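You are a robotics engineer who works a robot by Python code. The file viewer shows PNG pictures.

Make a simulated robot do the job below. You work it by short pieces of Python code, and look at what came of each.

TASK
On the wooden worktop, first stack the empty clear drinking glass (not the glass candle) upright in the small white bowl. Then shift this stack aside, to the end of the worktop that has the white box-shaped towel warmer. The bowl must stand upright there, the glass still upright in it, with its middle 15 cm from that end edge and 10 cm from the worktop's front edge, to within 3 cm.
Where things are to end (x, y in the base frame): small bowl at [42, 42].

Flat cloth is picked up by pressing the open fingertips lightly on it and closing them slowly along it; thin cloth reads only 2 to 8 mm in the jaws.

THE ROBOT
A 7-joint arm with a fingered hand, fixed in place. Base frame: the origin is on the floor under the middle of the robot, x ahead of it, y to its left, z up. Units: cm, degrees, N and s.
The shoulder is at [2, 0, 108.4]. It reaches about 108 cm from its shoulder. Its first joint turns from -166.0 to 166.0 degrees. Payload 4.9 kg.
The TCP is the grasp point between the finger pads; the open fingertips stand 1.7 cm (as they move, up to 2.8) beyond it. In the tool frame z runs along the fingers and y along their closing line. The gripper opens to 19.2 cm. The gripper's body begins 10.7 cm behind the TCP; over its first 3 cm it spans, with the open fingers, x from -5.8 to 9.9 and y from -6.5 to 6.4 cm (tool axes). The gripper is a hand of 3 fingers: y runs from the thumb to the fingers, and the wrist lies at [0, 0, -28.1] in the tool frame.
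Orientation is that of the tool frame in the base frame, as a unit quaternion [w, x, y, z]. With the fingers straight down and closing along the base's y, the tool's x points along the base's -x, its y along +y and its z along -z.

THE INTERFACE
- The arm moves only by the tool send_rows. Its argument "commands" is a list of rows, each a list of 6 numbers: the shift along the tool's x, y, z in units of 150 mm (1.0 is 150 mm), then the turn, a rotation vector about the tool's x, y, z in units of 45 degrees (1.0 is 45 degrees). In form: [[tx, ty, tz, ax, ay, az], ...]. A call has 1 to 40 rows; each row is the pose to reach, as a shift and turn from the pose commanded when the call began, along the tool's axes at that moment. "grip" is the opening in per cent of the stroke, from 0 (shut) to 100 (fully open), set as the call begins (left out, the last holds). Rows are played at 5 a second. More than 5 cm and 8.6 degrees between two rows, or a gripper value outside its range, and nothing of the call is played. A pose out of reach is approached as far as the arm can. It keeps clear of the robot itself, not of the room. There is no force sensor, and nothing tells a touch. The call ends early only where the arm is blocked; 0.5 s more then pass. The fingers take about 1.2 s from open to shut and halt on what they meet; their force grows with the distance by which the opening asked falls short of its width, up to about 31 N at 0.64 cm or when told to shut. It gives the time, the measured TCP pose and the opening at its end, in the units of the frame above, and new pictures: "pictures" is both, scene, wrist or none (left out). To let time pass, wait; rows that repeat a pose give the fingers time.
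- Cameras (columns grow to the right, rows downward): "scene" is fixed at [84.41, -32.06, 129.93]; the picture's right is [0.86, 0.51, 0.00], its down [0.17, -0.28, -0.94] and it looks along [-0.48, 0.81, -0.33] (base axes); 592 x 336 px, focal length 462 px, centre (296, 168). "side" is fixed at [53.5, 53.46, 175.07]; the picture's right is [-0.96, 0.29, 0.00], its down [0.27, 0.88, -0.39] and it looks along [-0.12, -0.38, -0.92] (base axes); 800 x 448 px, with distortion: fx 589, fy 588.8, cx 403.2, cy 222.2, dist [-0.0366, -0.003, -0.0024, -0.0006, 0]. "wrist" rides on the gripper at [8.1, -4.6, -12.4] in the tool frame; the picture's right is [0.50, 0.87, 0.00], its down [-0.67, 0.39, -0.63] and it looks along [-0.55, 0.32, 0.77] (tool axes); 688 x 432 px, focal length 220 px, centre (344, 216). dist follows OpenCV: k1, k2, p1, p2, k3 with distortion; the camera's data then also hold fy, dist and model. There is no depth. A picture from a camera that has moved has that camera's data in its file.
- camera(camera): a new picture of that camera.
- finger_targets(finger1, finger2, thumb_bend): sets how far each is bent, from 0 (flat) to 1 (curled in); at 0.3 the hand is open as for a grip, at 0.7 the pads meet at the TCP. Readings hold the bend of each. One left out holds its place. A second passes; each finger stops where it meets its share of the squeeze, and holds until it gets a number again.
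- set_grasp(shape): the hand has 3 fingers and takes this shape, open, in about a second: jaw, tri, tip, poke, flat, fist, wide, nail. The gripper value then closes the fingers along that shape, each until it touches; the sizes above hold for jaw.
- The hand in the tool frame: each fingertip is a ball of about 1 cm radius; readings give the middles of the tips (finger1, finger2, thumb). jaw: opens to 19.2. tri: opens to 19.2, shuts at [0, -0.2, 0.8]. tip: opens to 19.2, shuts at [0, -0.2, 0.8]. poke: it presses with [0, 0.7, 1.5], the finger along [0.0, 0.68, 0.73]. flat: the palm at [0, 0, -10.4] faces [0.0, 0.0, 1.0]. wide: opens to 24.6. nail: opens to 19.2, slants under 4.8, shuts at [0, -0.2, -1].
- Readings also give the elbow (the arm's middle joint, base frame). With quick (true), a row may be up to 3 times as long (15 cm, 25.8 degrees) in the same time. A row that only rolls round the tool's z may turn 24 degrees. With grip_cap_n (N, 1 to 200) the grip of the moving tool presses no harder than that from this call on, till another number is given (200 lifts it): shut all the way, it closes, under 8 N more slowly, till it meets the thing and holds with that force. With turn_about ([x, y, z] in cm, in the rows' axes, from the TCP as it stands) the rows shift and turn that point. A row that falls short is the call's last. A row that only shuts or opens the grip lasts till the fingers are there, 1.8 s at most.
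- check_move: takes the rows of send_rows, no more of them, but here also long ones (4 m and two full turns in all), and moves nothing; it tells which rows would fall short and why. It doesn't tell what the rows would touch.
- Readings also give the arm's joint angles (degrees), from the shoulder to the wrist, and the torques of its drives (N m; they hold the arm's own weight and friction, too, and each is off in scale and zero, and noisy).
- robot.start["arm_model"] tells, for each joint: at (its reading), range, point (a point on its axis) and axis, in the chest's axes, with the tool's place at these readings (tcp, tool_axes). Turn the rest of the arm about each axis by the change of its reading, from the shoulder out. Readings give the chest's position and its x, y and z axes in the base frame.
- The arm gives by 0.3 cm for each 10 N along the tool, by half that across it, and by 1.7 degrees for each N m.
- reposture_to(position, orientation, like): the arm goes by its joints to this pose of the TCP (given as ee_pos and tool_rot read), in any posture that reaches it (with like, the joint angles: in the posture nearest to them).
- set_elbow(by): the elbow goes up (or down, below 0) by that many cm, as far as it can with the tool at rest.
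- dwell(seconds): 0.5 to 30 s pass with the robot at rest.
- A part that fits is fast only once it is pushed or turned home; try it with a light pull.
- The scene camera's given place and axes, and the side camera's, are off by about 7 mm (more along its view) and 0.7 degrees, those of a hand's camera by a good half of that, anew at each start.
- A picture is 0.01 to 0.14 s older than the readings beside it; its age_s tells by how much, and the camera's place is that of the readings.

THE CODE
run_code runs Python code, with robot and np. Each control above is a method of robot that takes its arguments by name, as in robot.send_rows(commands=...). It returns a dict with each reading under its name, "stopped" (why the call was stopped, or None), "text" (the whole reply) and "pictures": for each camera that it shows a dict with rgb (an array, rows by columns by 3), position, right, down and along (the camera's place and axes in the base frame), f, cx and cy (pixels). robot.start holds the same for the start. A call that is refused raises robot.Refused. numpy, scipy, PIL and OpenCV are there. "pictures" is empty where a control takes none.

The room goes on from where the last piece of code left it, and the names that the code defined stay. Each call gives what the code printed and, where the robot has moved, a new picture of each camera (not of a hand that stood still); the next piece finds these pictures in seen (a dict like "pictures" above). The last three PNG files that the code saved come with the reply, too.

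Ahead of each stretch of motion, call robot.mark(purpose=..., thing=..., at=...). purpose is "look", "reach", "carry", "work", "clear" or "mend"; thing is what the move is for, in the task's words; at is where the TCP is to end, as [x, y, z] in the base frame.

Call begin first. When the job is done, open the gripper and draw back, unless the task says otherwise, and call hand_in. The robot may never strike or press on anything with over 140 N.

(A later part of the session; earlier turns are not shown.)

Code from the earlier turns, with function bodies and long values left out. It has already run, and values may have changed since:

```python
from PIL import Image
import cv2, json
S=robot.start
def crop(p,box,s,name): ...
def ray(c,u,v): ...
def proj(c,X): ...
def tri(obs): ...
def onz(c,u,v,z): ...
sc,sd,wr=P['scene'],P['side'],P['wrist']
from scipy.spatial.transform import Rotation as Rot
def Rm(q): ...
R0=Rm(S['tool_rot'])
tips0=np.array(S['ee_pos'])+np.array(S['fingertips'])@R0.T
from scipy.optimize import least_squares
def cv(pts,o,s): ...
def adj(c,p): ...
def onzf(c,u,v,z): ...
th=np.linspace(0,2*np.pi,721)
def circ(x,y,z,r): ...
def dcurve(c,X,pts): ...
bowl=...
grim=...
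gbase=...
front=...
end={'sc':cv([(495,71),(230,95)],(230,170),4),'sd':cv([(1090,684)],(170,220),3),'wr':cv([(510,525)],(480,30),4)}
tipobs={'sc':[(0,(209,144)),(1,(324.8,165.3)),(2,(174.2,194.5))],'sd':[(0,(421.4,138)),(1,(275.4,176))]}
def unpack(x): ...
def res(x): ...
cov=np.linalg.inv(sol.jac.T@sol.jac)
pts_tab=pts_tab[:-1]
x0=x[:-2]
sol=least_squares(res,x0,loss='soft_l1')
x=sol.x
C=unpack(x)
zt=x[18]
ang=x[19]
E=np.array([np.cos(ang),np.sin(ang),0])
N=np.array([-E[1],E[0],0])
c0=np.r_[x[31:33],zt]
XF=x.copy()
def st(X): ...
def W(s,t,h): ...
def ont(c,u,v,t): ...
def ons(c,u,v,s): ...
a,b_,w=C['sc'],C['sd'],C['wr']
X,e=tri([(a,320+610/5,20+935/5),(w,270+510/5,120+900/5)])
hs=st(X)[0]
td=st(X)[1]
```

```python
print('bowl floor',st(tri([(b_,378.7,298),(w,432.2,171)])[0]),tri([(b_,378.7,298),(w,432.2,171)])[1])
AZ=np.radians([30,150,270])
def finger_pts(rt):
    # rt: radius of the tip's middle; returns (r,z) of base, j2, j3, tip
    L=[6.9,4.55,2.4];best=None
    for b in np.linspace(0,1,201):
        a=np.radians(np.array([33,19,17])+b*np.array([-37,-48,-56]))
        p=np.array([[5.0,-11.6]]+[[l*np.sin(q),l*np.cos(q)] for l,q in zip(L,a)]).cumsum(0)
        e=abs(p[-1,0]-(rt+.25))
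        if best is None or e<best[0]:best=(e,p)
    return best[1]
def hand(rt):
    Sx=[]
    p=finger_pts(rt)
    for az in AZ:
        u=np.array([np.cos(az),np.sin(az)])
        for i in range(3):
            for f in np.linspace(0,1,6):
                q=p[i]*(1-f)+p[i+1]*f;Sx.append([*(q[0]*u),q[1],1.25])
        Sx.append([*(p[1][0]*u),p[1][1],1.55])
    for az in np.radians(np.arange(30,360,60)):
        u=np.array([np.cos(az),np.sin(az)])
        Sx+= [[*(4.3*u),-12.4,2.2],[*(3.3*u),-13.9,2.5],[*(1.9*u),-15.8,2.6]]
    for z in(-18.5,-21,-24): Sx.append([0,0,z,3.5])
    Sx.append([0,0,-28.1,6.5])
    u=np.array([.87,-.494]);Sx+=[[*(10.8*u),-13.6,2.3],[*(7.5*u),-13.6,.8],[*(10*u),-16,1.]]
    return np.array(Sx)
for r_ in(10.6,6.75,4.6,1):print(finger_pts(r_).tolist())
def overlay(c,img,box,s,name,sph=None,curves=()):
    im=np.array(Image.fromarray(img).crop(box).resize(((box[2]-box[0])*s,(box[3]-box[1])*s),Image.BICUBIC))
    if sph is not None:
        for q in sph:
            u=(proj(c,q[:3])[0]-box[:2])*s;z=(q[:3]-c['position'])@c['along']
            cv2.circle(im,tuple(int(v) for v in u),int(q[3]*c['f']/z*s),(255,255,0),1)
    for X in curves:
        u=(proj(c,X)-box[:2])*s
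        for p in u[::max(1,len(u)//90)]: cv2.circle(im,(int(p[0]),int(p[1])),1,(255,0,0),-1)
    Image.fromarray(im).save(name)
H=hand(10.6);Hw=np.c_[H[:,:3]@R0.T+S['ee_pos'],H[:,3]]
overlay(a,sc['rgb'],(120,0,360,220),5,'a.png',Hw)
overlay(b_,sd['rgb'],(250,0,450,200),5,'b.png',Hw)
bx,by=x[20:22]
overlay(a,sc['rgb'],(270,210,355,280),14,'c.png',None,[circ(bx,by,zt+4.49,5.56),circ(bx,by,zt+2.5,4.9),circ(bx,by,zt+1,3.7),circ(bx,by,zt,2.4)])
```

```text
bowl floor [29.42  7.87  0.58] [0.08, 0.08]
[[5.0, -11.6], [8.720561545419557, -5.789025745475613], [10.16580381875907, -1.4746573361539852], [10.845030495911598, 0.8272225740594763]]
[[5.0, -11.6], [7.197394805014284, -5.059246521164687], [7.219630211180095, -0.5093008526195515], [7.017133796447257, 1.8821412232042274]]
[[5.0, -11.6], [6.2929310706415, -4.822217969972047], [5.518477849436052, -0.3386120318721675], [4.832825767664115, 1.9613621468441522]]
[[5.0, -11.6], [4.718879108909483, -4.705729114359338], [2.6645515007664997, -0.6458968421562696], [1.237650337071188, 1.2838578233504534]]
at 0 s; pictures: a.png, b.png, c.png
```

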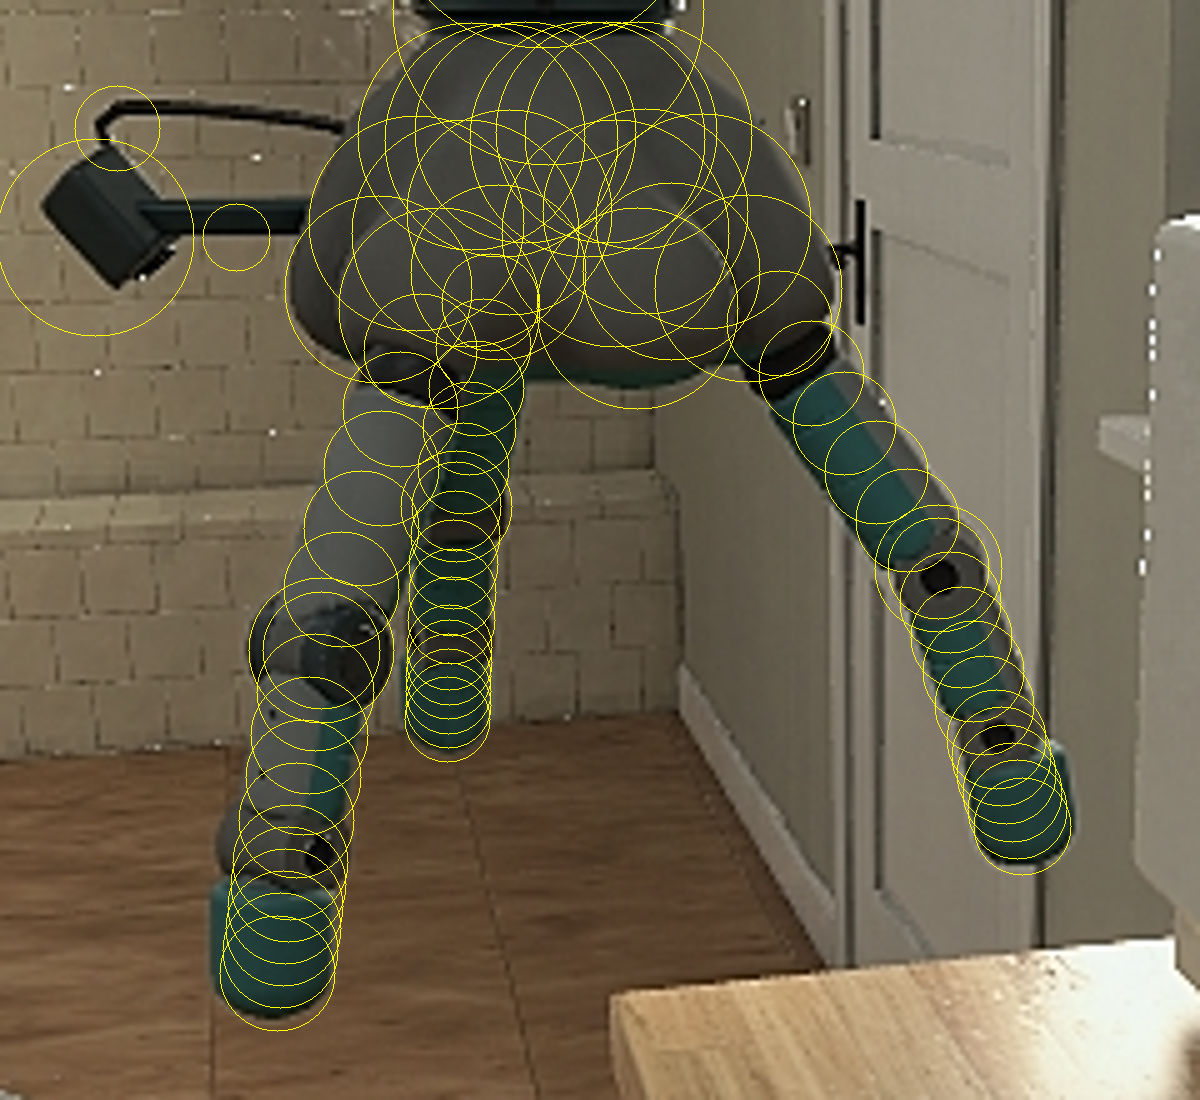

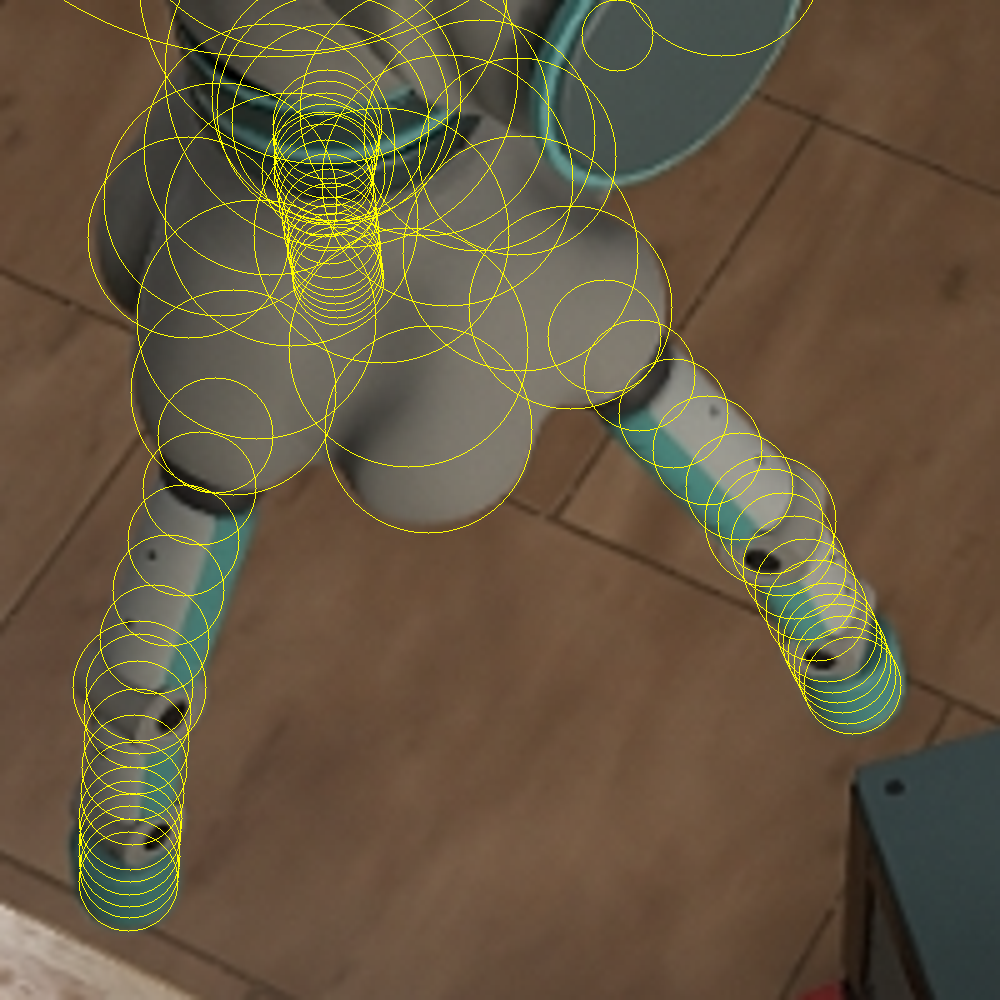

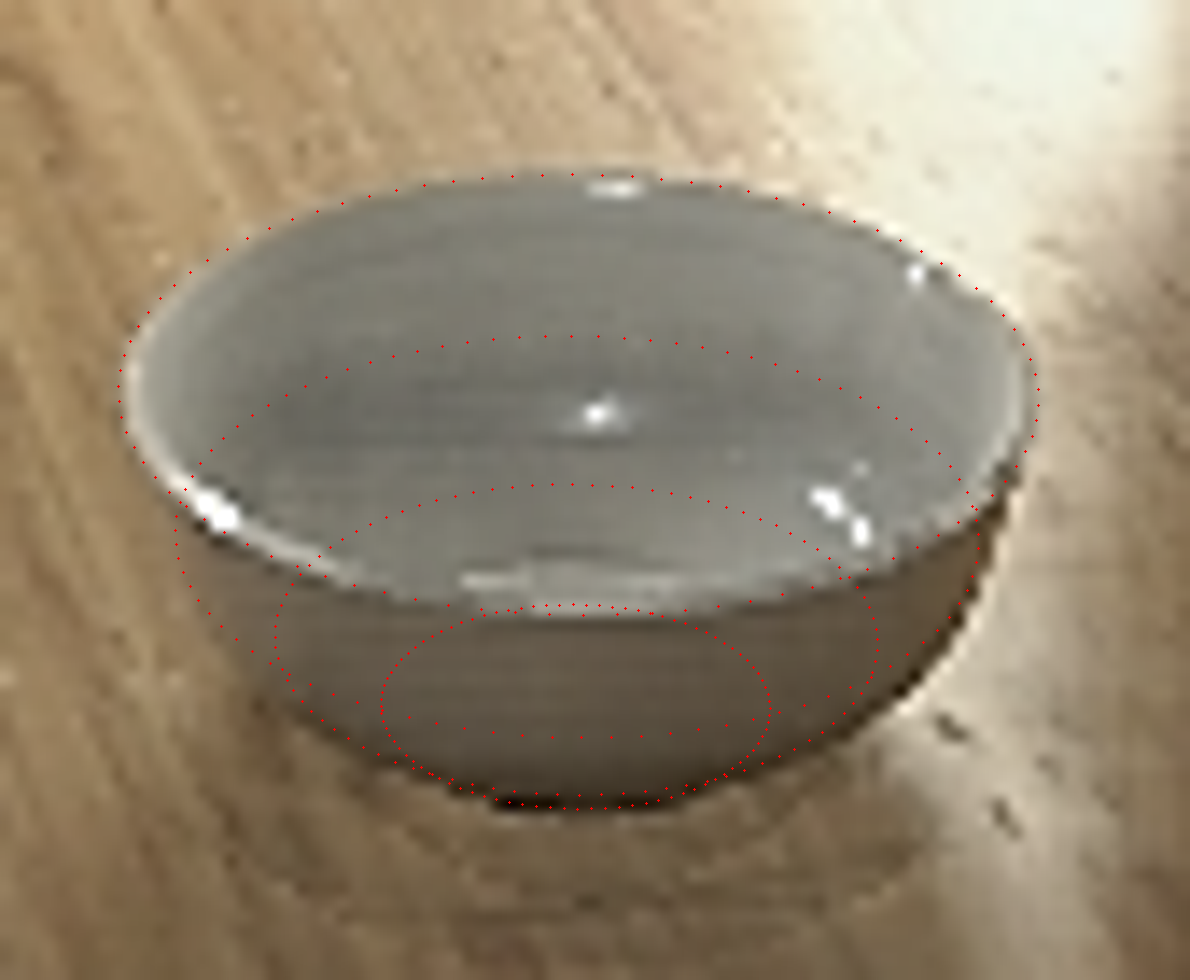

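```python
Z=np.array([0,0,1.])
hp=np.array([(22.7,24.93),(20.3,24.7),(19.0,23.8),(18.6,22),(18.45,19.9),(18.6,17.8),(19.1,16.3),(20.3,15.1),(22.6,14.85)])
HP=np.concatenate([np.linspace(hp[i],hp[i+1],8) for i in range(len(hp)-1)]);HP=np.c_[np.full(len(HP),44.21),HP]
def clear(Hs):
    q=st(Hs[:,:3]);r=Hs[:,3]
    dh=(np.linalg.norm(q[:,None]-HP[None],axis=2).min(1)-r-.55).min()
    lo=np.array([3.5,22.6,0]);hi=np.array([48.2,60,34.2])
    dd=(np.linalg.norm(np.maximum(np.maximum(lo-q,q-hi),0),axis=1)-r).min()
    return round(dh,2),round(dd,2)
def orient(theta,yaw):
    # tool y (horizontal) = N turned by yaw toward the worktop's end; the wrist leans by theta the other way
    yh=np.cos(np.radians(yaw))*N-np.sin(np.radians(yaw))*E
    t=np.radians(theta);z=np.sin(t)*yh-np.cos(t)*Z;y=np.cos(t)*yh+np.sin(t)*Z
    return np.c_[np.cross(y,z),y,z]
def hw(p,R,rt,disc=False):
    H=hand(rt)
    if disc: H=np.r_[H,[[5.0*np.cos(q),5.0*np.sin(q),zz,1.5] for q in np.linspace(0,6.283,48) for zz in(-12.1,-13)]]
    return np.c_[H[:,:3]@R.T+p,H[:,3]]
G=np.r_[x[24:26],zt]
def grasp(theta,yaw,hfar=7.1,delta=0.1):
    R=orient(theta,yaw);yh=R[:,1]*[1,1,0];yh/=np.linalg.norm(yh)
    cen=G-delta*yh+Z*(hfar-2.35*np.sin(np.radians(theta)))
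    return cen-1.85*R[:,2],R
for theta in(18,20,22,24):
    for yaw in(-10,0,10,20):
        p,R=grasp(theta,yaw)
        print(theta,yaw,clear(hw(p,R,4.7)),clear(hw(p,R,6.3)),clear(hw(p,R,4.7,True)),'near h',round(7.1-7.05*np.sin(np.radians(theta)),2))
```

```text
18 -10 (np.float64(0.13), np.float64(2.02)) (np.float64(0.13), np.float64(1.04)) (np.float64(-0.25), np.float64(2.02)) near h 4.92
18 0 (np.float64(0.17), np.float64(2.73)) (np.float64(0.17), np.float64(1.98)) (np.float64(-0.06), np.float64(2.73)) near h 4.92
18 10 (np.float64(0.2), np.float64(2.21)) (np.float64(0.2), np.float64(2.04)) (np.float64(0.06), np.float64(2.21)) near h 4.92
18 20 (np.float64(0.21), np.float64(1.46)) (np.float64(0.21), np.float64(0.92)) (np.float64(0.14), np.float64(1.46)) near h 4.92
20 -10 (np.float64(0.57), np.float64(2.05)) (np.float64(0.57), np.float64(1.07)) (np.float64(0.24), np.float64(2.05)) near h 4.69
20 0 (np.float64(0.64), np.float64(2.76)) (np.float64(0.64), np.float64(2.01)) (np.float64(0.45), np.float64(2.76)) near h 4.69
20 10 (np.float64(0.69), np.float64(2.23)) (np.float64(0.69), np.float64(2.07)) (np.float64(0.57), np.float64(2.23)) near h 4.69
20 20 (np.float64(0.72), np.float64(1.49)) (np.float64(0.72), np.float64(0.95)) (np.float64(0.65), np.float64(1.49)) near h 4.69
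22 -10 (np.float64(1.01), np.float64(2.07)) (np.float64(1.01), np.float64(1.11)) (np.float64(0.74), np.float64(2.07)) near h 4.46
22 0 (np.float64(1.11), np.float64(2.78)) (np.float64(1.11), np.float64(2.05)) (np.float64(0.95), np.float64(2.78)) near h 4.46
22 10 (np.float64(1.18), np.float64(2.26)) (np.float64(1.18), np.float64(2.1)) (np.float64(1.07), np.float64(2.26)) near h 4.46
22 20 (np.float64(1.23), np.float64(1.51)) (np.float64(1.23), np.float64(0.98)) (np.float64(1.16), np.float64(1.51)) near h 4.46
24 -10 (np.float64(1.47), np.float64(2.1)) (np.float64(1.47), np.float64(1.15)) (np.float64(1.24), np.float64(2.1)) near h 4.23
24 0 (np.float64(1.59), np.float64(2.81)) (np.float64(1.59), np.float64(2.09)) (np.float64(1.45), np.float64(2.81)) near h 4.23
24 10 (np.float64(1.68), np.float64(2.29)) (np.float64(1.68), np.float64(2.13)) (np.float64(1.57), np.float64(2.29)) near h 4.23
24 20 (np.float64(1.73), np.float64(1.54)) (np.float64(1.73), np.float64(1.02)) (np.float64(1.67), np.float64(1.54)) near h 4.23
at 0 s; pictures: none, as the robot has not moved
```

```python
from scipy.spatial.transform import Slerp
from scipy.interpolate import CubicSpline
CMD=[np.array(S['ee_pos'],float),R0.copy()]
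def rows_of(poses):
    p0,Rr=CMD
    return [list(map(float,np.r_[Rr.T@(p-p0)/15,np.degrees(Rot.from_matrix(Rr.T@R).as_rotvec())/45])) for p,R in poses]
def ease(u): return u*u*(3-2*u)
def bez(Ps,u):
    Ps=[np.array(p,float) for p in Ps]
    while len(Ps)>1: Ps=[(1-u)*p+u*q for p,q in zip(Ps,Ps[1:])]
    return Ps[0]
def path(ctrl,R1,n,rot=(0,1),start=None):
    p0,Rr=start or CMD;sl=Slerp([0,1],Rot.from_matrix([Rr,R1]));out=[]
    for i in range(1,n+1):
        u=i/n;v=np.clip((u-rot[0])/(rot[1]-rot[0]),0,1)
        out.append((bez([p0]+list(ctrl),ease(u)),sl(ease(v)).as_matrix()))
    return out
def steps(poses):
    q=[tuple(CMD)]+list(poses)
    return max(np.linalg.norm(b[0]-a_[0]) for a_,b in zip(q,q[1:])),max(np.degrees(Rot.from_matrix(a_[1].T@b[1]).magnitude()) for a_,b in zip(q,q[1:]))
def go(poses,**kw):
    global last
    r=robot.send_rows(commands=rows_of(poses),**kw);last=r
    CMD[0],CMD[1]=poses[-1][0].copy(),poses[-1][1].copy()
    print(r['text'])
    print('err',np.array(r['ee_pos'])-CMD[0],np.degrees(Rot.from_matrix(Rm(r['tool_rot'])@CMD[1].T).as_rotvec()),'stopped',r['stopped'])
    return r
pg,Rg=grasp(21,10,7.2)
pre=pg-6*Rg[:,2]
pl=path([pre-6*Rg[:,2]-2*N,pre],Rg,12,rot=(0,.9))
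print(pg,pre,steps(pl))
for p,R in pl: print(st(p),clear(hw(p,R,6.4,True)),clear(hw(p,R,10.6,True)))
print(robot.check_move(commands=rows_of(pl+[(pg,Rg)]))['text'])
```

```text
[67.09 24.11 95.95] [ 65.86  22.35 101.56] (np.float64(2.9459806162011124), np.float64(5.626528708295359))
[41.84 -4.68 23.41] (np.float64(14.92), np.float64(18.99)) (np.float64(11.07), np.float64(15.59))
[42.33 -3.14 22.94] (np.float64(13.45), np.float64(17.65)) (np.float64(9.71), np.float64(14.17))
[43.01 -0.94 22.21] (np.float64(11.36), np.float64(15.77)) (np.float64(7.99), np.float64(12.17))
[43.77  1.62 21.27] (np.float64(9.12), np.float64(13.56)) (np.float64(6.48), np.float64(9.92))
[44.49  4.25 20.17] (np.float64(7.2), np.float64(11.12)) (np.float64(5.72), np.float64(7.88))
[45.11  6.73 18.96] (np.float64(5.87), np.float64(8.91)) (np.float64(5.9), np.float64(6.42))
[45.57  8.89 17.72] (np.float64(5.24), np.float64(7.15)) (np.float64(6.57), np.float64(5.67))
[45.86 10.63 16.5 ] (np.float64(5.21), np.float64(5.89)) (np.float64(6.92), np.float64(5.44))
[46.   11.92 15.4 ] (np.float64(5.04), np.float64(5.05)) (np.float64(6.01), np.float64(5.45))
[46.04 12.8  14.51] (np.float64(4.42), np.float64(4.5)) (np.float64(5.07), np.float64(4.99))
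[46.02 13.3  13.91] (np.float64(4.21), np.float64(4.12)) (np.float64(4.42), np.float64(4.4))
[46.01 13.47 13.69] (np.float64(4.17), np.float64(3.98)) (np.float64(4.17), np.float64(4.24))
every row is in reach
fingertips at the last pose, as now bent (base frame): [[62.8, 33.7, 97.1], [77.7, 23.2, 97.1], [61.7, 16.3, 91.4]]
at 0 s; pictures: scene, wrist, side
```

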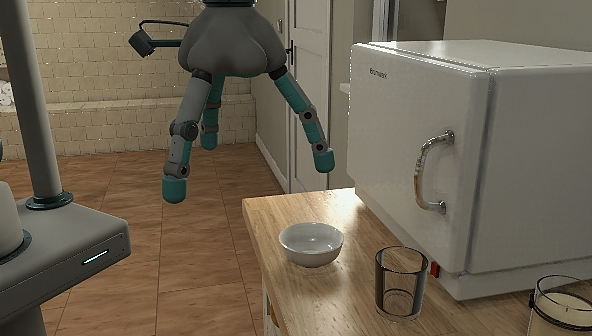

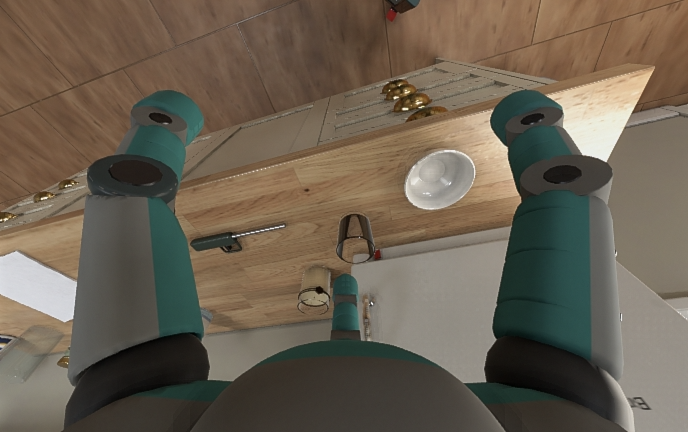

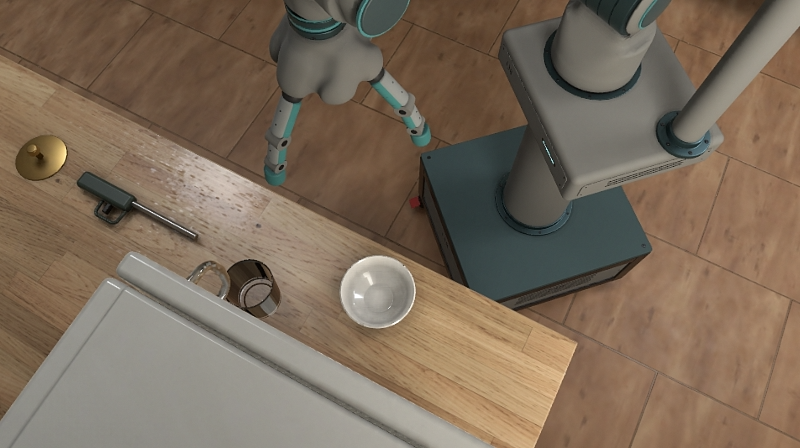

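```python
robot.mark(purpose="reach",thing="empty clear drinking glass",at=[float(v) for v in pg.round(1)])
r1=go(pl,grip=56,pictures="both")
```

```text
time_s: 2.8
ee_pos: [66.03, 22.34, 101.54]
tool_rot: [0.053, 0.296, 0.938, 0.175]
finger_gap: 10.71
shape: jaw
bend: [0.48, 0.48, 0.48]
fingertips: [[5.52, 3.2, 0.77], [-5.43, 3.1, 0.84], [-0.03, -6.46, 0.79]]
joint angles: [-19.9, 19.1, 12.9, 76.0, 14.7, 55.5, -41.8]
joint torques: [0.42, -24.0, -21.52, -13.0, -0.82, -0.41, 0.12]
elbow: [19.97, 6.27, 138.53]
joints allow a turn about the tool's z of: [210.0, -130.0]
chest position: [0.04, 0.06, 108.33]
chest axes: [[1.0, 0.0, -0.0001], [0.0, 1.0, -0.0001], [0.0001, 0.0001, 1.0]]
err [ 0.17 -0.01 -0.02] [ 0.19  0.16 -0.1 ] stopped None
at 3 s; pictures: scene, wrist, side
```

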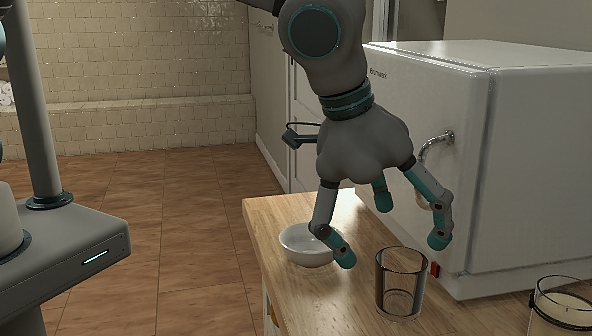

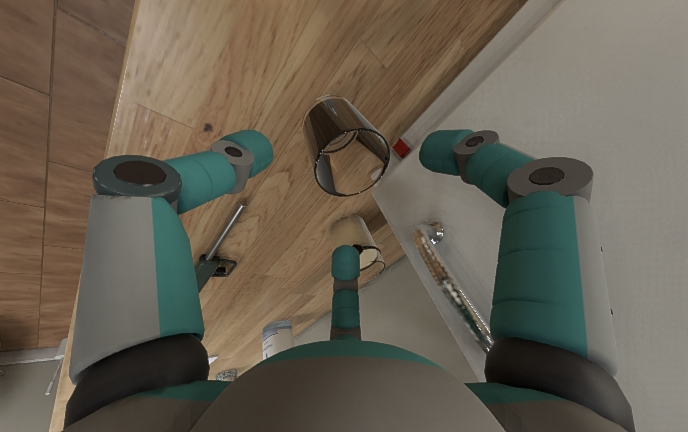

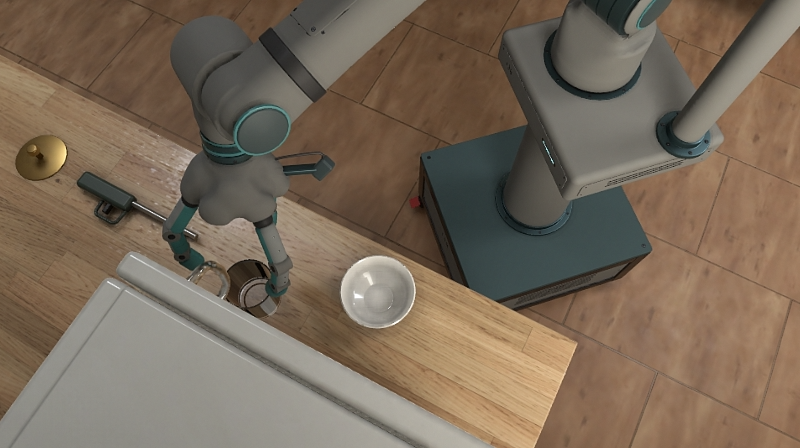

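```python
P1=dict(seen);R1=Rm(r1['tool_rot']);p1=np.array(r1['ee_pos'])
def wadj(c,Rt,xx=None):
    xx=XF[12:18] if xx is None else xx
    M=Rt@R0.T
    return adj(c,np.r_[M@xx[:3],M@xx[3:]])
w1=wadj(P1['wrist'],R1)
gx=x[24:29]
overlay(w1,P1['wrist']['rgb'],(280,80,460,260),7,'a.png',None,[circ(*gx[:4]),circ(gx[0],gx[1],zt,gx[4])])
tips1=p1+np.array(r1['fingertips'])@R1.T
overlay(a,P1['scene']['rgb'],(280,100,480,330),5,'b.png',np.c_[tips1,np.ones(3)])
overlay(b_,P1['side']['rgb'],(140,140,340,340),5,'c.png',np.c_[tips1,np.ones(3)])
```

```text
at 3 s; pictures: a.png, b.png, c.png
```

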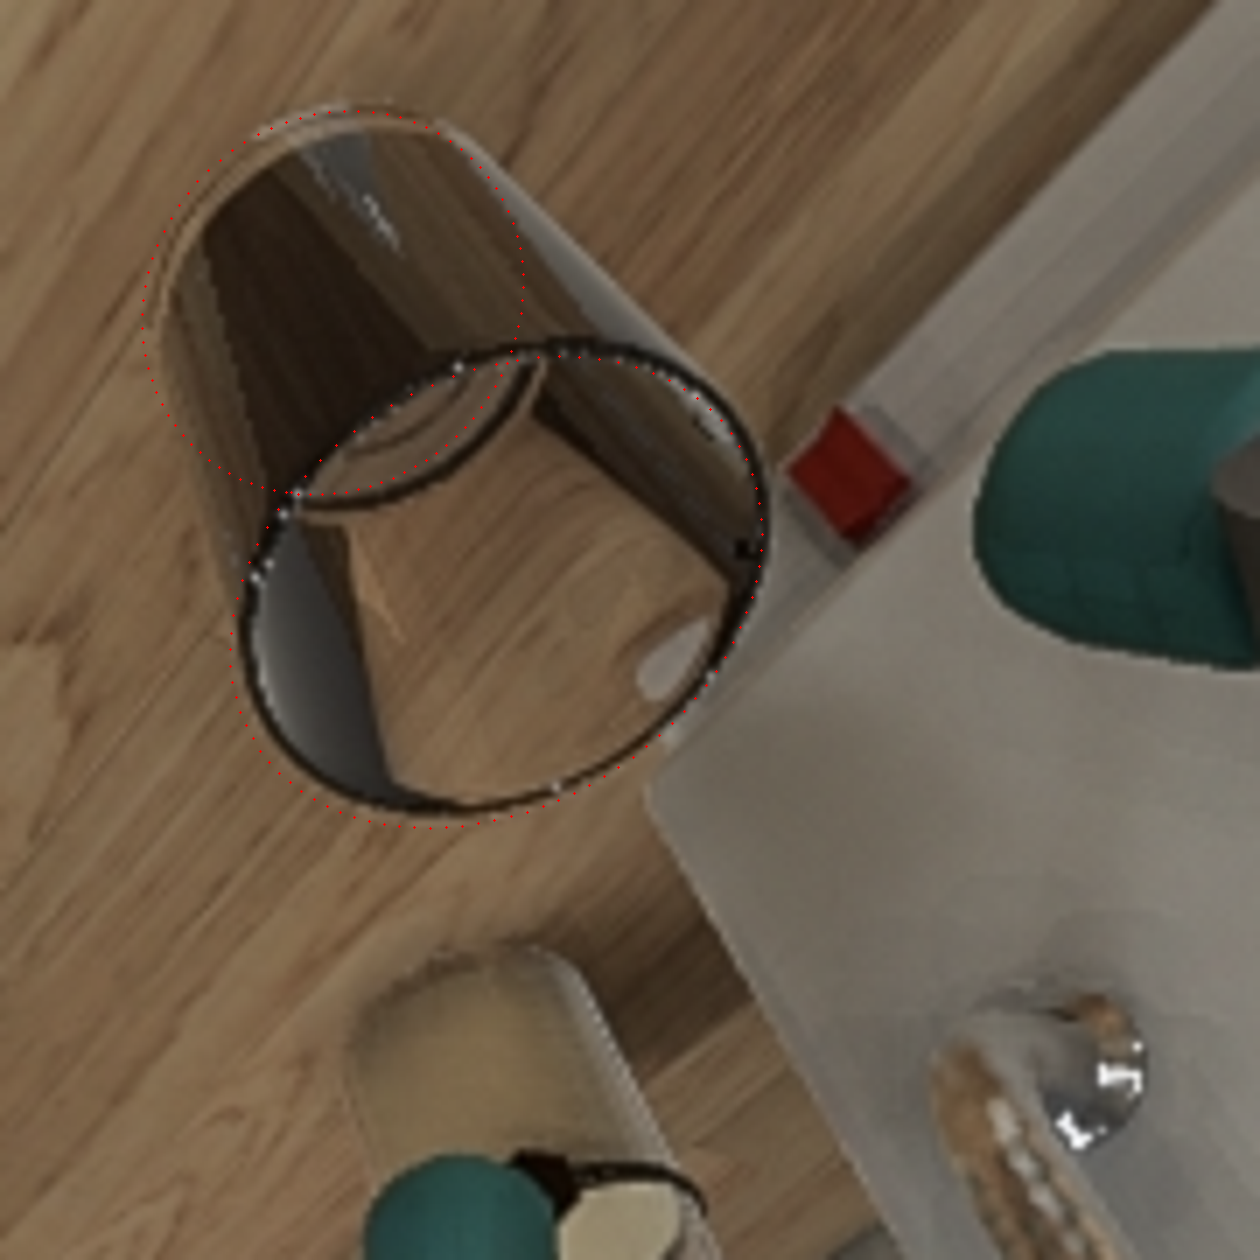

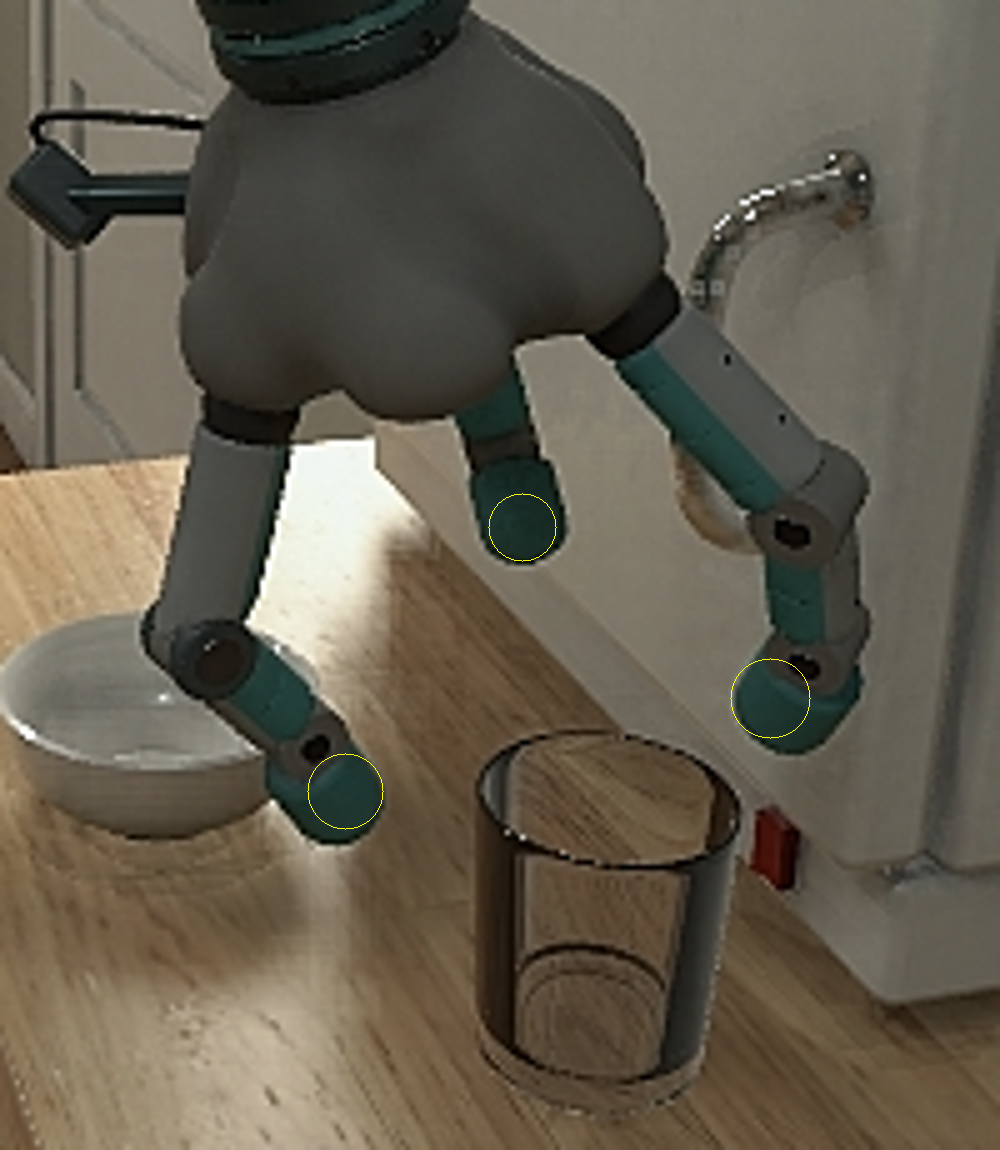

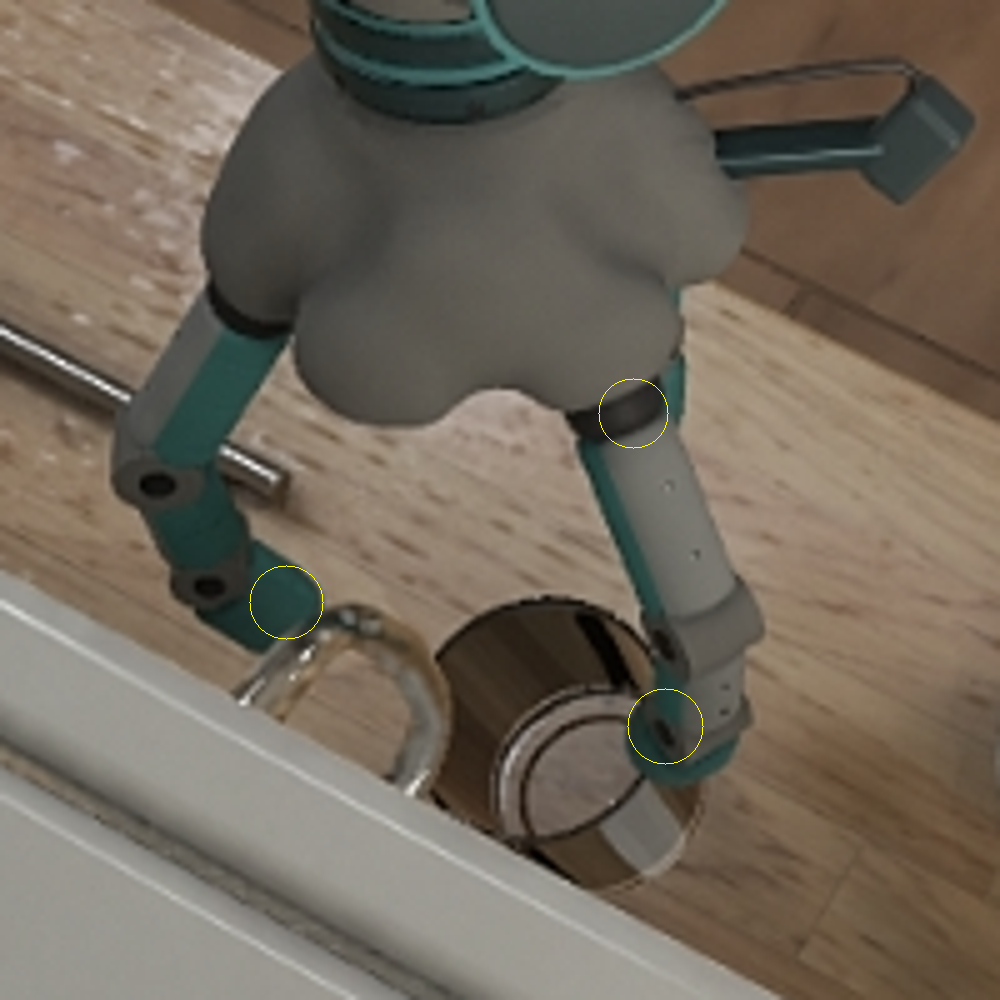

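```python
from scipy.optimize import fsolve
import functools
@functools.lru_cache(None)
def finger_pts(rt):
    L=[6.9,4.55,2.4]
    def f(v):
        an=np.radians([v[0],v[1],v[1]-.3*(v[0]-v[1])])
        return np.array([[5.0,-11.6]]+[[l*np.sin(q),l*np.cos(q)] for l,q in zip(L,an)]).cumsum(0)
    s=least_squares(lambda v:f(v)[-1]-[rt+.25,.9],[40,-10]);return f(s.x)
print(finger_pts(6.35),finger_pts(4.6))
grim1=cv([(240,635),(769,510),(570,338),(435,815),(300,765),(665,742),(345,435),(715,385)],(280,80),7)
gbase1=cv([(350,104),(157,320),(205,185),(440,121)],(280,80),7)
tip1={'sc':[(2,(280+337/5,100+797/5)),(1,(280+790/5,100+705/5)),(0,(280+522/5,100+520/5))]}
def res2(x):
    r=list(res(x[:-6]));Cc=unpack(x);d=x[-6:]
    ww=adj(wadj(P1['wrist'],R1,x[12:18]),d);r+=list(d[:3]/.07)+list(d[3:]/.15)
    g=x[24:29]
    r+=list(np.array(dcurve(ww,circ(*g[:4]),grim1))/.5)+list(np.array(dcurve(ww,circ(g[0],g[1],x[18],g[4]),gbase1))/.8)
    T=x[31:-6].reshape(-1,2)
    r+=list((proj(ww,np.r_[T[1],x[18]])[0]-[208,127.5])/1.)
    return np.array(r)
s2=least_squares(res2,np.r_[XF,np.zeros(6)],loss='soft_l1');x2=s2.x
print(x2[:18].reshape(3,6));print('zt',x2[18],'bowl',x2[20:24],'glass',x2[24:29],x2[29:33],x2[-6:]);print(res2(x2)[-20:])
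C2=unpack(x2);w1=adj(wadj(P1['wrist'],R1,x2[12:18]),x2[-6:])
X,e=tri([(C2['sc'],320+610/5,20+935/5),(C2['wr'],270+510/5,120+900/5),(w1,280+1085/7,80+1070/7)]);print('foot',st(X),e)
HW=np.array([W(*q) for q in HP])
overlay(w1,P1['wrist']['rgb'],(380,190,540,380),6,'a.png',None,[HW])
Hh=hw(p1,R1,6.35)
overlay(C2['sc'],P1['scene']['rgb'],(280,100,480,330),5,'b.png',Hh,[HW])
overlay(C2['sd'],P1['side']['rgb'],(140,140,340,340),5,'c.png',Hh,[HW])
```

```text
[[  5.   -11.6 ]
 [  8.6   -5.71]
 [  7.63  -1.27]
 [  6.6    0.9 ]] [[  5.   -11.6 ]
 [  7.85  -5.32]
 [  6.22  -1.07]
 [  4.85   0.9 ]]
[[-0.23  1.15 -0.11 -0.46 -0.05  0.27]
 [ 0.25  0.8   0.46  0.32 -0.07  0.05]
 [ 0.45  0.09  0.   -0.5   0.08  0.11]]
zt 87.877348869293 bowl [50.16 30.16 92.37  5.57] glass [67.54 24.85 96.15  3.62  3.16] [ 0.41  0.01 23.68 45.33] [ 0.02 -0.04  0.01 -0.07 -0.01 -0.02]
[ 0.3  -0.59  0.15 -0.47 -0.09 -0.12  0.63 -1.45  0.56 -0.28 -0.7   2.89 -0.48  0.32 -0.23 -0.23 -0.72 -0.09  0.31  0.5 ]
foot [44.29 22.56 15.03] [0.04, 0.22, 0.19]
at 3 s; pictures: a.png, b.png, c.png
```

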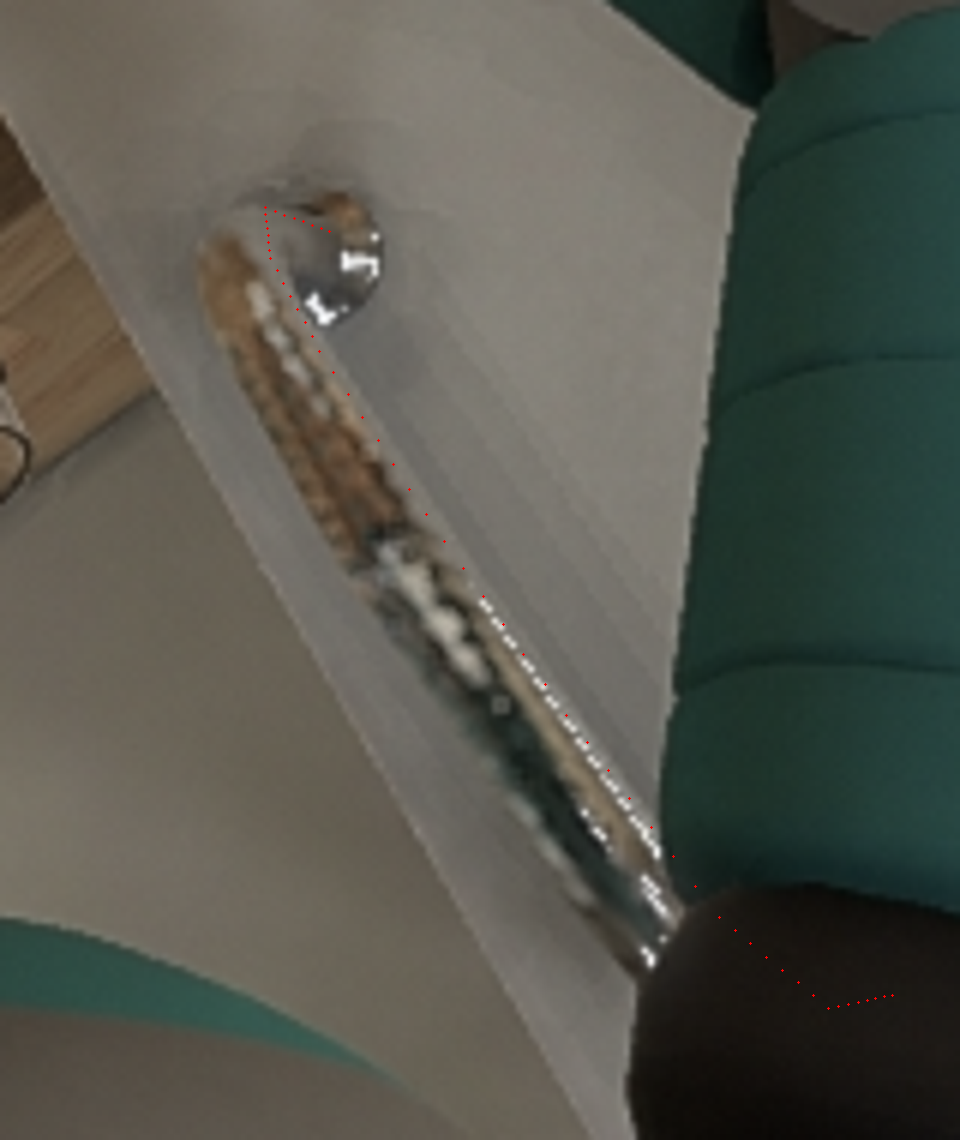

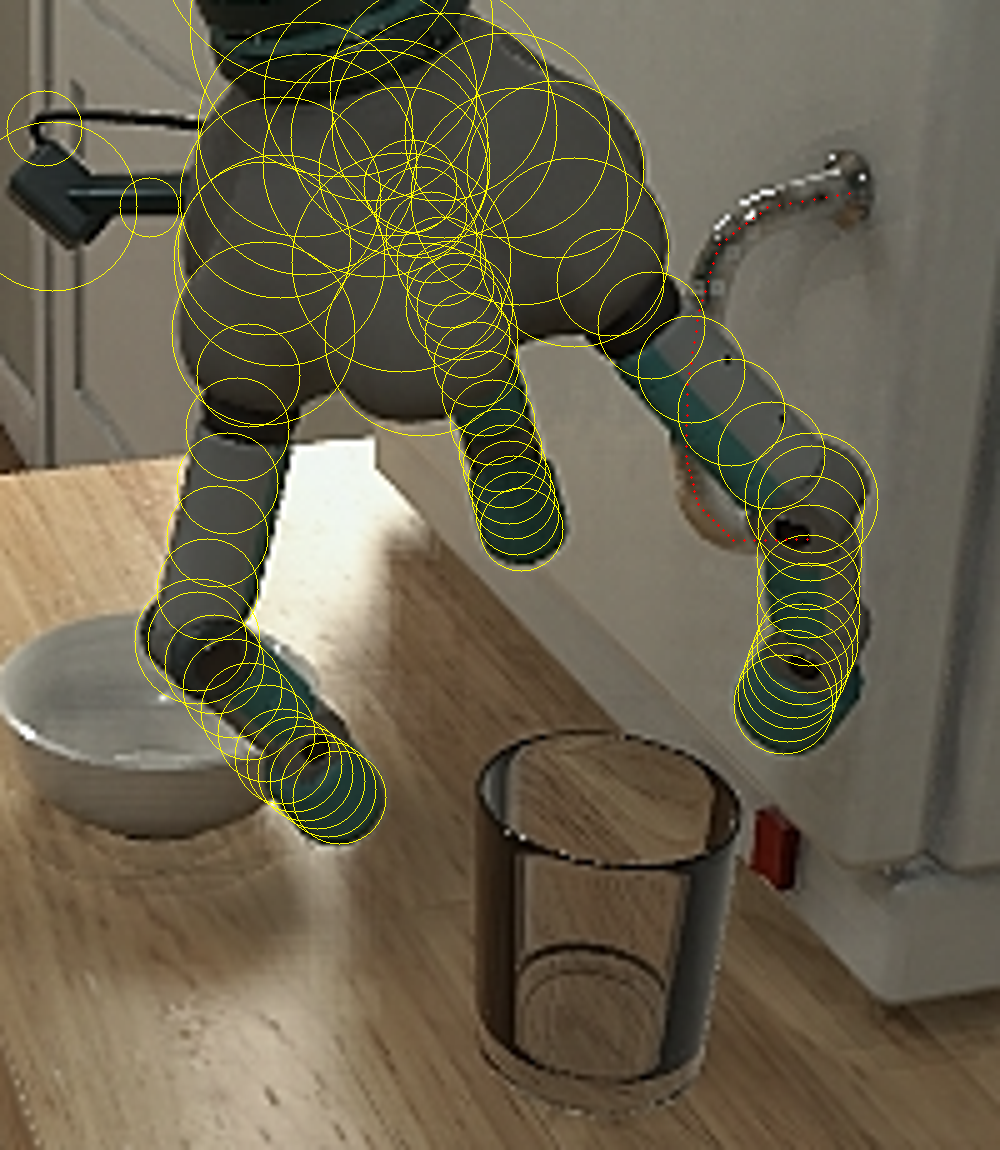

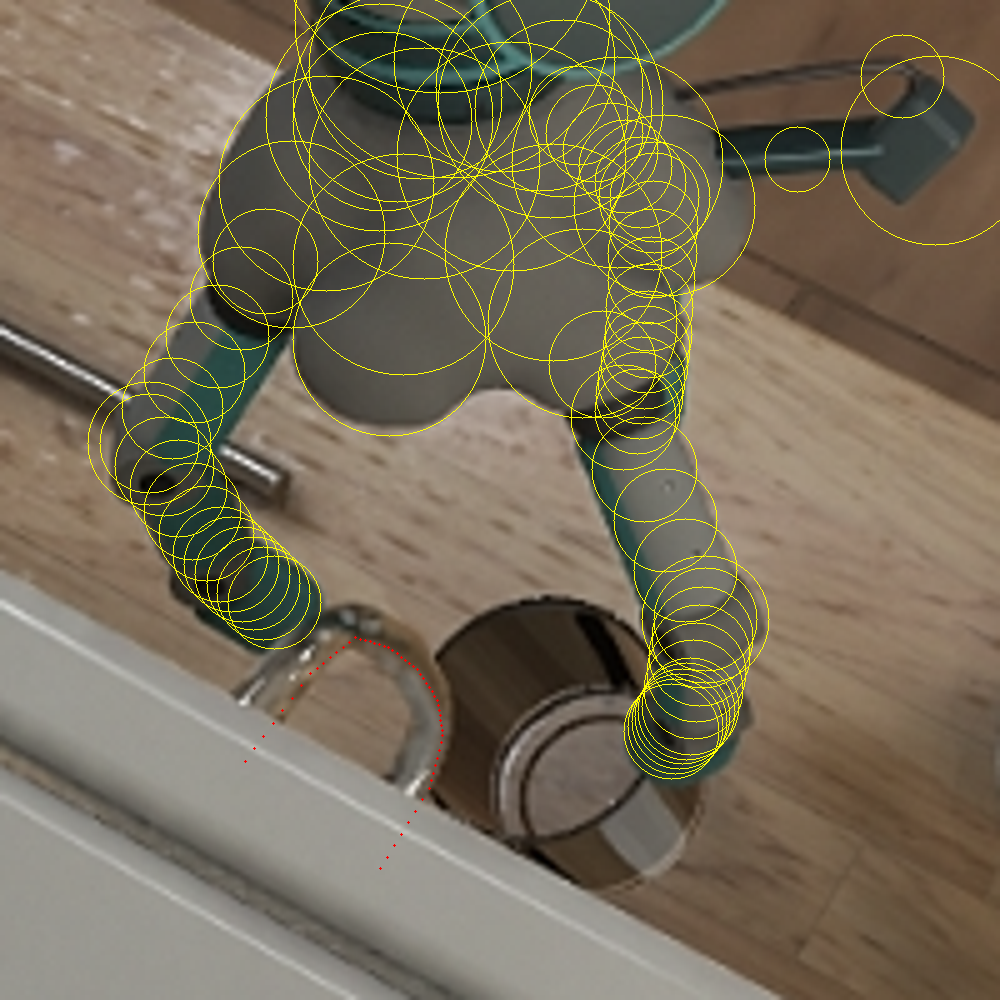

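```python
hsn=44.7
def hpts(s): return np.array([st(ons(C2['sc'],320+p[0]/5,20+p[1]/5,s)) for p in [(650,590),(570,602),(522,640),(497,710),(487,790),(490,870),(510,920),(560,935),(610,937)]])
hp=hpts(hsn);print(hp)
HP=np.concatenate([np.linspace(hp[i],hp[i+1],8) for i in range(len(hp)-1)]);HW=np.array([W(*q) for q in HP])
overlay(w1,P1['wrist']['rgb'],(380,190,540,380),5,'a.png',None,[HW])
overlay(C2['sd'],P1['side']['rgb'],(170,240,290,330),8,'b.png',None,[HW])
G=np.r_[x2[24:26],zt];B=np.r_[x2[20:22],zt]
def grasp(theta,yaw,hfar=7.1,delta=0.1):
    R=orient(theta,yaw);yh=R[:,1]*[1,1,0];yh/=np.linalg.norm(yh)
    cen=G-delta*yh+Z*(hfar-2.35*np.sin(np.radians(theta)))
    return cen-.8*R[:,2],R
for theta in(21,22,23,24):
    for yaw in(0,10):
      for de in(.15,.4):
        p,R=grasp(theta,yaw,7.25,de)
        print(theta,yaw,de,np.array([clear(hw(p,R,4.7)),clear(hw(p,R,6.35)),clear(hw(p,R,4.7,True))]).ravel(),'near h',round(7.25-7.05*np.sin(np.radians(theta)),2))
```

```text
[[44.7  22.38 25.17]
 [44.7  20.07 25.02]
 [44.7  18.78 24.08]
 [44.7  18.24 22.2 ]
 [44.7  18.16 19.95]
 [44.7  18.47 17.61]
 [44.7  19.22 16.05]
 [44.7  20.8  15.42]
 [44.7  22.36 15.18]]
21 0 0.15 [-0.03  2.73 -0.03  1.96 -0.15  2.73] near h 4.72
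21 0 0.4 [0.21 2.98 0.21 2.21 0.09 2.98] near h 4.72
21 10 0.15 [ 0.    2.19  0.    2.02 -0.07  2.19] near h 4.72
21 10 0.4 [0.25 2.44 0.25 2.22 0.18 2.44] near h 4.72
22 0 0.15 [0.2  2.74 0.2  1.98 0.09 2.74] near h 4.61
22 0 0.4 [0.45 2.99 0.45 2.23 0.33 2.99] near h 4.61
22 10 0.15 [0.24 2.21 0.24 2.03 0.18 2.21] near h 4.61
22 10 0.4 [0.49 2.46 0.49 2.24 0.43 2.46] near h 4.61
23 0 0.15 [0.43 2.76 0.43 2.   0.32 2.76] near h 4.5
23 0 0.4 [0.68 3.01 0.68 2.25 0.57 3.01] near h 4.5
23 10 0.15 [0.48 2.22 0.48 2.05 0.41 2.22] near h 4.5
23 10 0.4 [0.73 2.47 0.73 2.25 0.66 2.47] near h 4.5
24 0 0.15 [0.67 2.78 0.67 2.02 0.56 2.78] near h 4.38
24 0 0.4 [0.91 3.03 0.91 2.27 0.81 3.03] near h 4.38
24 10 0.15 [0.71 2.24 0.71 2.07 0.65 2.24] near h 4.38
24 10 0.4 [0.96 2.49 0.96 2.27 0.9  2.49] near h 4.38
at 3 s; pictures: a.png, b.png
```

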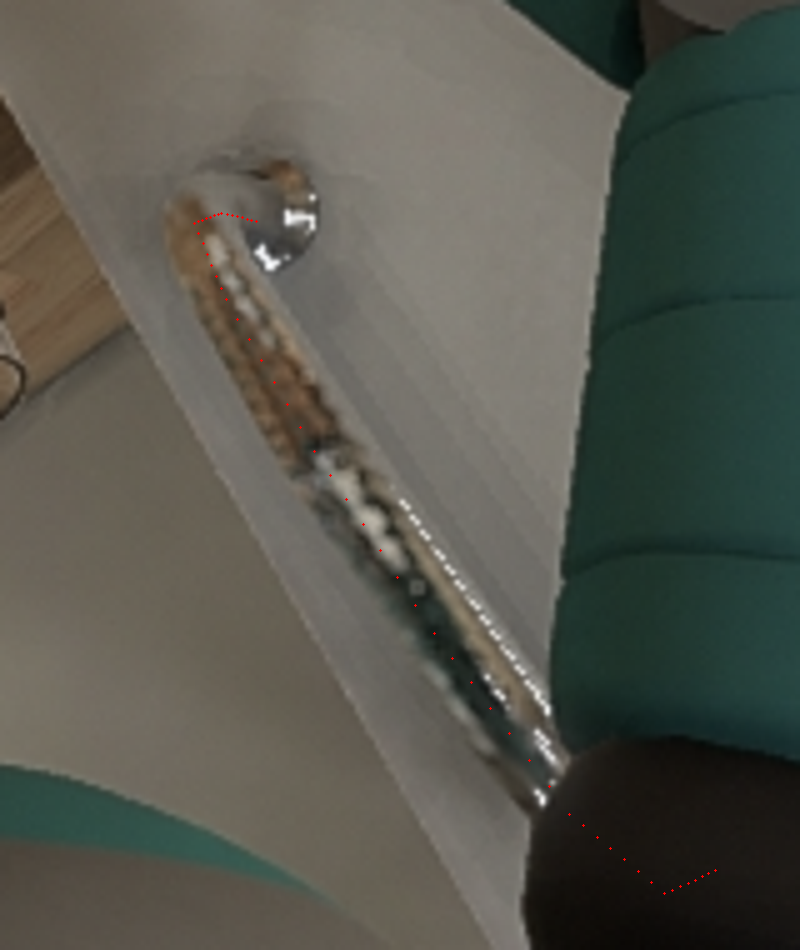

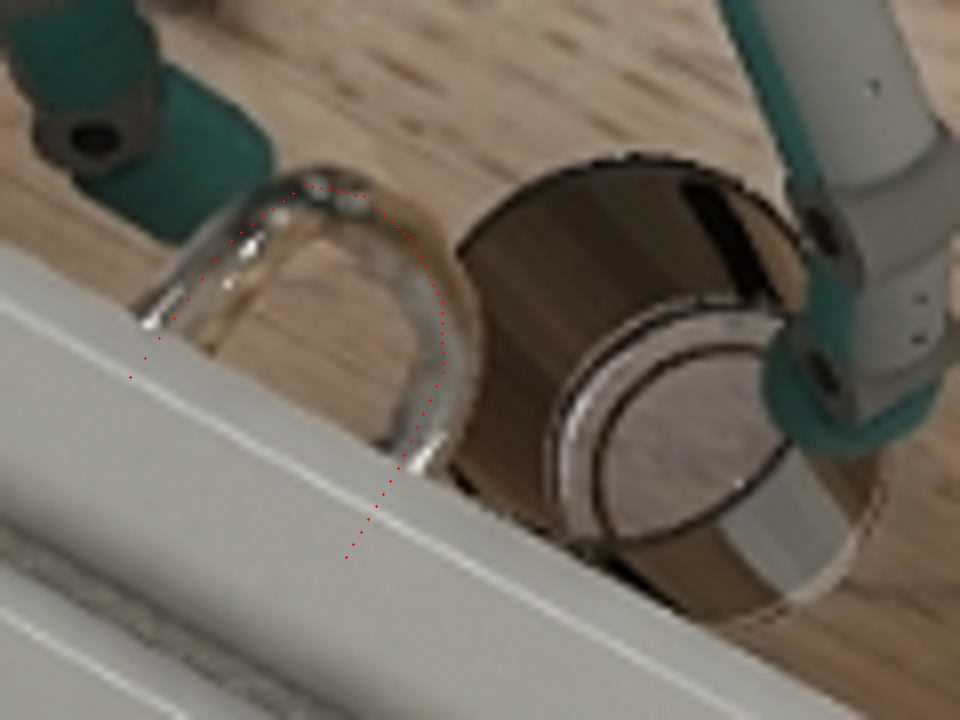

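```python
pg,Rg=grasp(23,10,7.3,.35)
err=np.array(r1['ee_pos'])-CMD[0]
pl=path([pg-err*.8],Rg,7,rot=(0,.7))
for p,R in pl: print(st(p),np.array(clear(hw(p+err,R,6.35,True))))
robot.mark(purpose="reach",thing="empty clear drinking glass",at=[float(v) for v in pg.round(1)])
r2=go(pl,pictures="both");print(pg)
P2=r2['pictures'];R2=Rm(r2['tool_rot']);p2=np.array(r2['ee_pos'])
tips2=p2+np.array(r2['fingertips'])@R2.T;print(tips2-G,np.linalg.norm((tips2-G)[:,:2],axis=1))
gx=x2[24:29]
overlay(wadj(P2['wrist'],R2,x2[12:18]),P2['wrist']['rgb'],(200,80,520,400),4,'a.png',None,[circ(*gx[:4]),circ(gx[0],gx[1],zt,gx[4])])
crop(P2['scene'],(300,120,480,330),5,'b.png')
```

```text
[45.98 13.59 13.32] [3.44 4.17]
[45.9  13.91 12.39] [2.92 3.87]
[45.79 14.34 11.11] [2.28 3.46]
[45.67 14.81  9.71] [1.57 3.01]
[45.56 15.24  8.43] [1.09 2.61]
[45.48 15.56  7.49] [0.73 2.32]
[45.45 15.68  7.13] [0.6  2.21]
time_s: 4.7
ee_pos: [67.12, 24.4, 94.89]
tool_rot: [0.061, 0.294, 0.935, 0.189]
finger_gap: 10.75
shape: jaw
bend: [0.48, 0.48, 0.48]
fingertips: [[5.52, 3.2, 0.77], [-5.49, 3.11, 0.75], [-0.03, -6.46, 0.79]]
joint angles: [-20.9, 22.7, 15.9, 76.2, 17.2, 47.2, -43.9]
joint torques: [0.65, -25.08, -21.83, -13.05, -0.56, -0.37, 0.03]
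elbow: [22.12, 7.52, 136.51]
joints allow a turn about the tool's z of: [210.0, -120.0]
chest position: [0.04, 0.06, 108.33]
chest axes: [[1.0, 0.0, -0.0001], [0.0, 1.0, -0.0001], [0.0001, 0.0001, 1.0]]
err [ 0.09  0.09 -0.11] [-0.17 -0.09 -0.07] stopped None
[67.16 24.3  94.99]
[[-3.09  5.38  7.54]
 [ 5.88 -1.    7.56]
 [-3.62 -5.1   3.78]] [6.2  5.97 6.25]
at 5 s; pictures: scene, wrist, side, a.png, b.png
```

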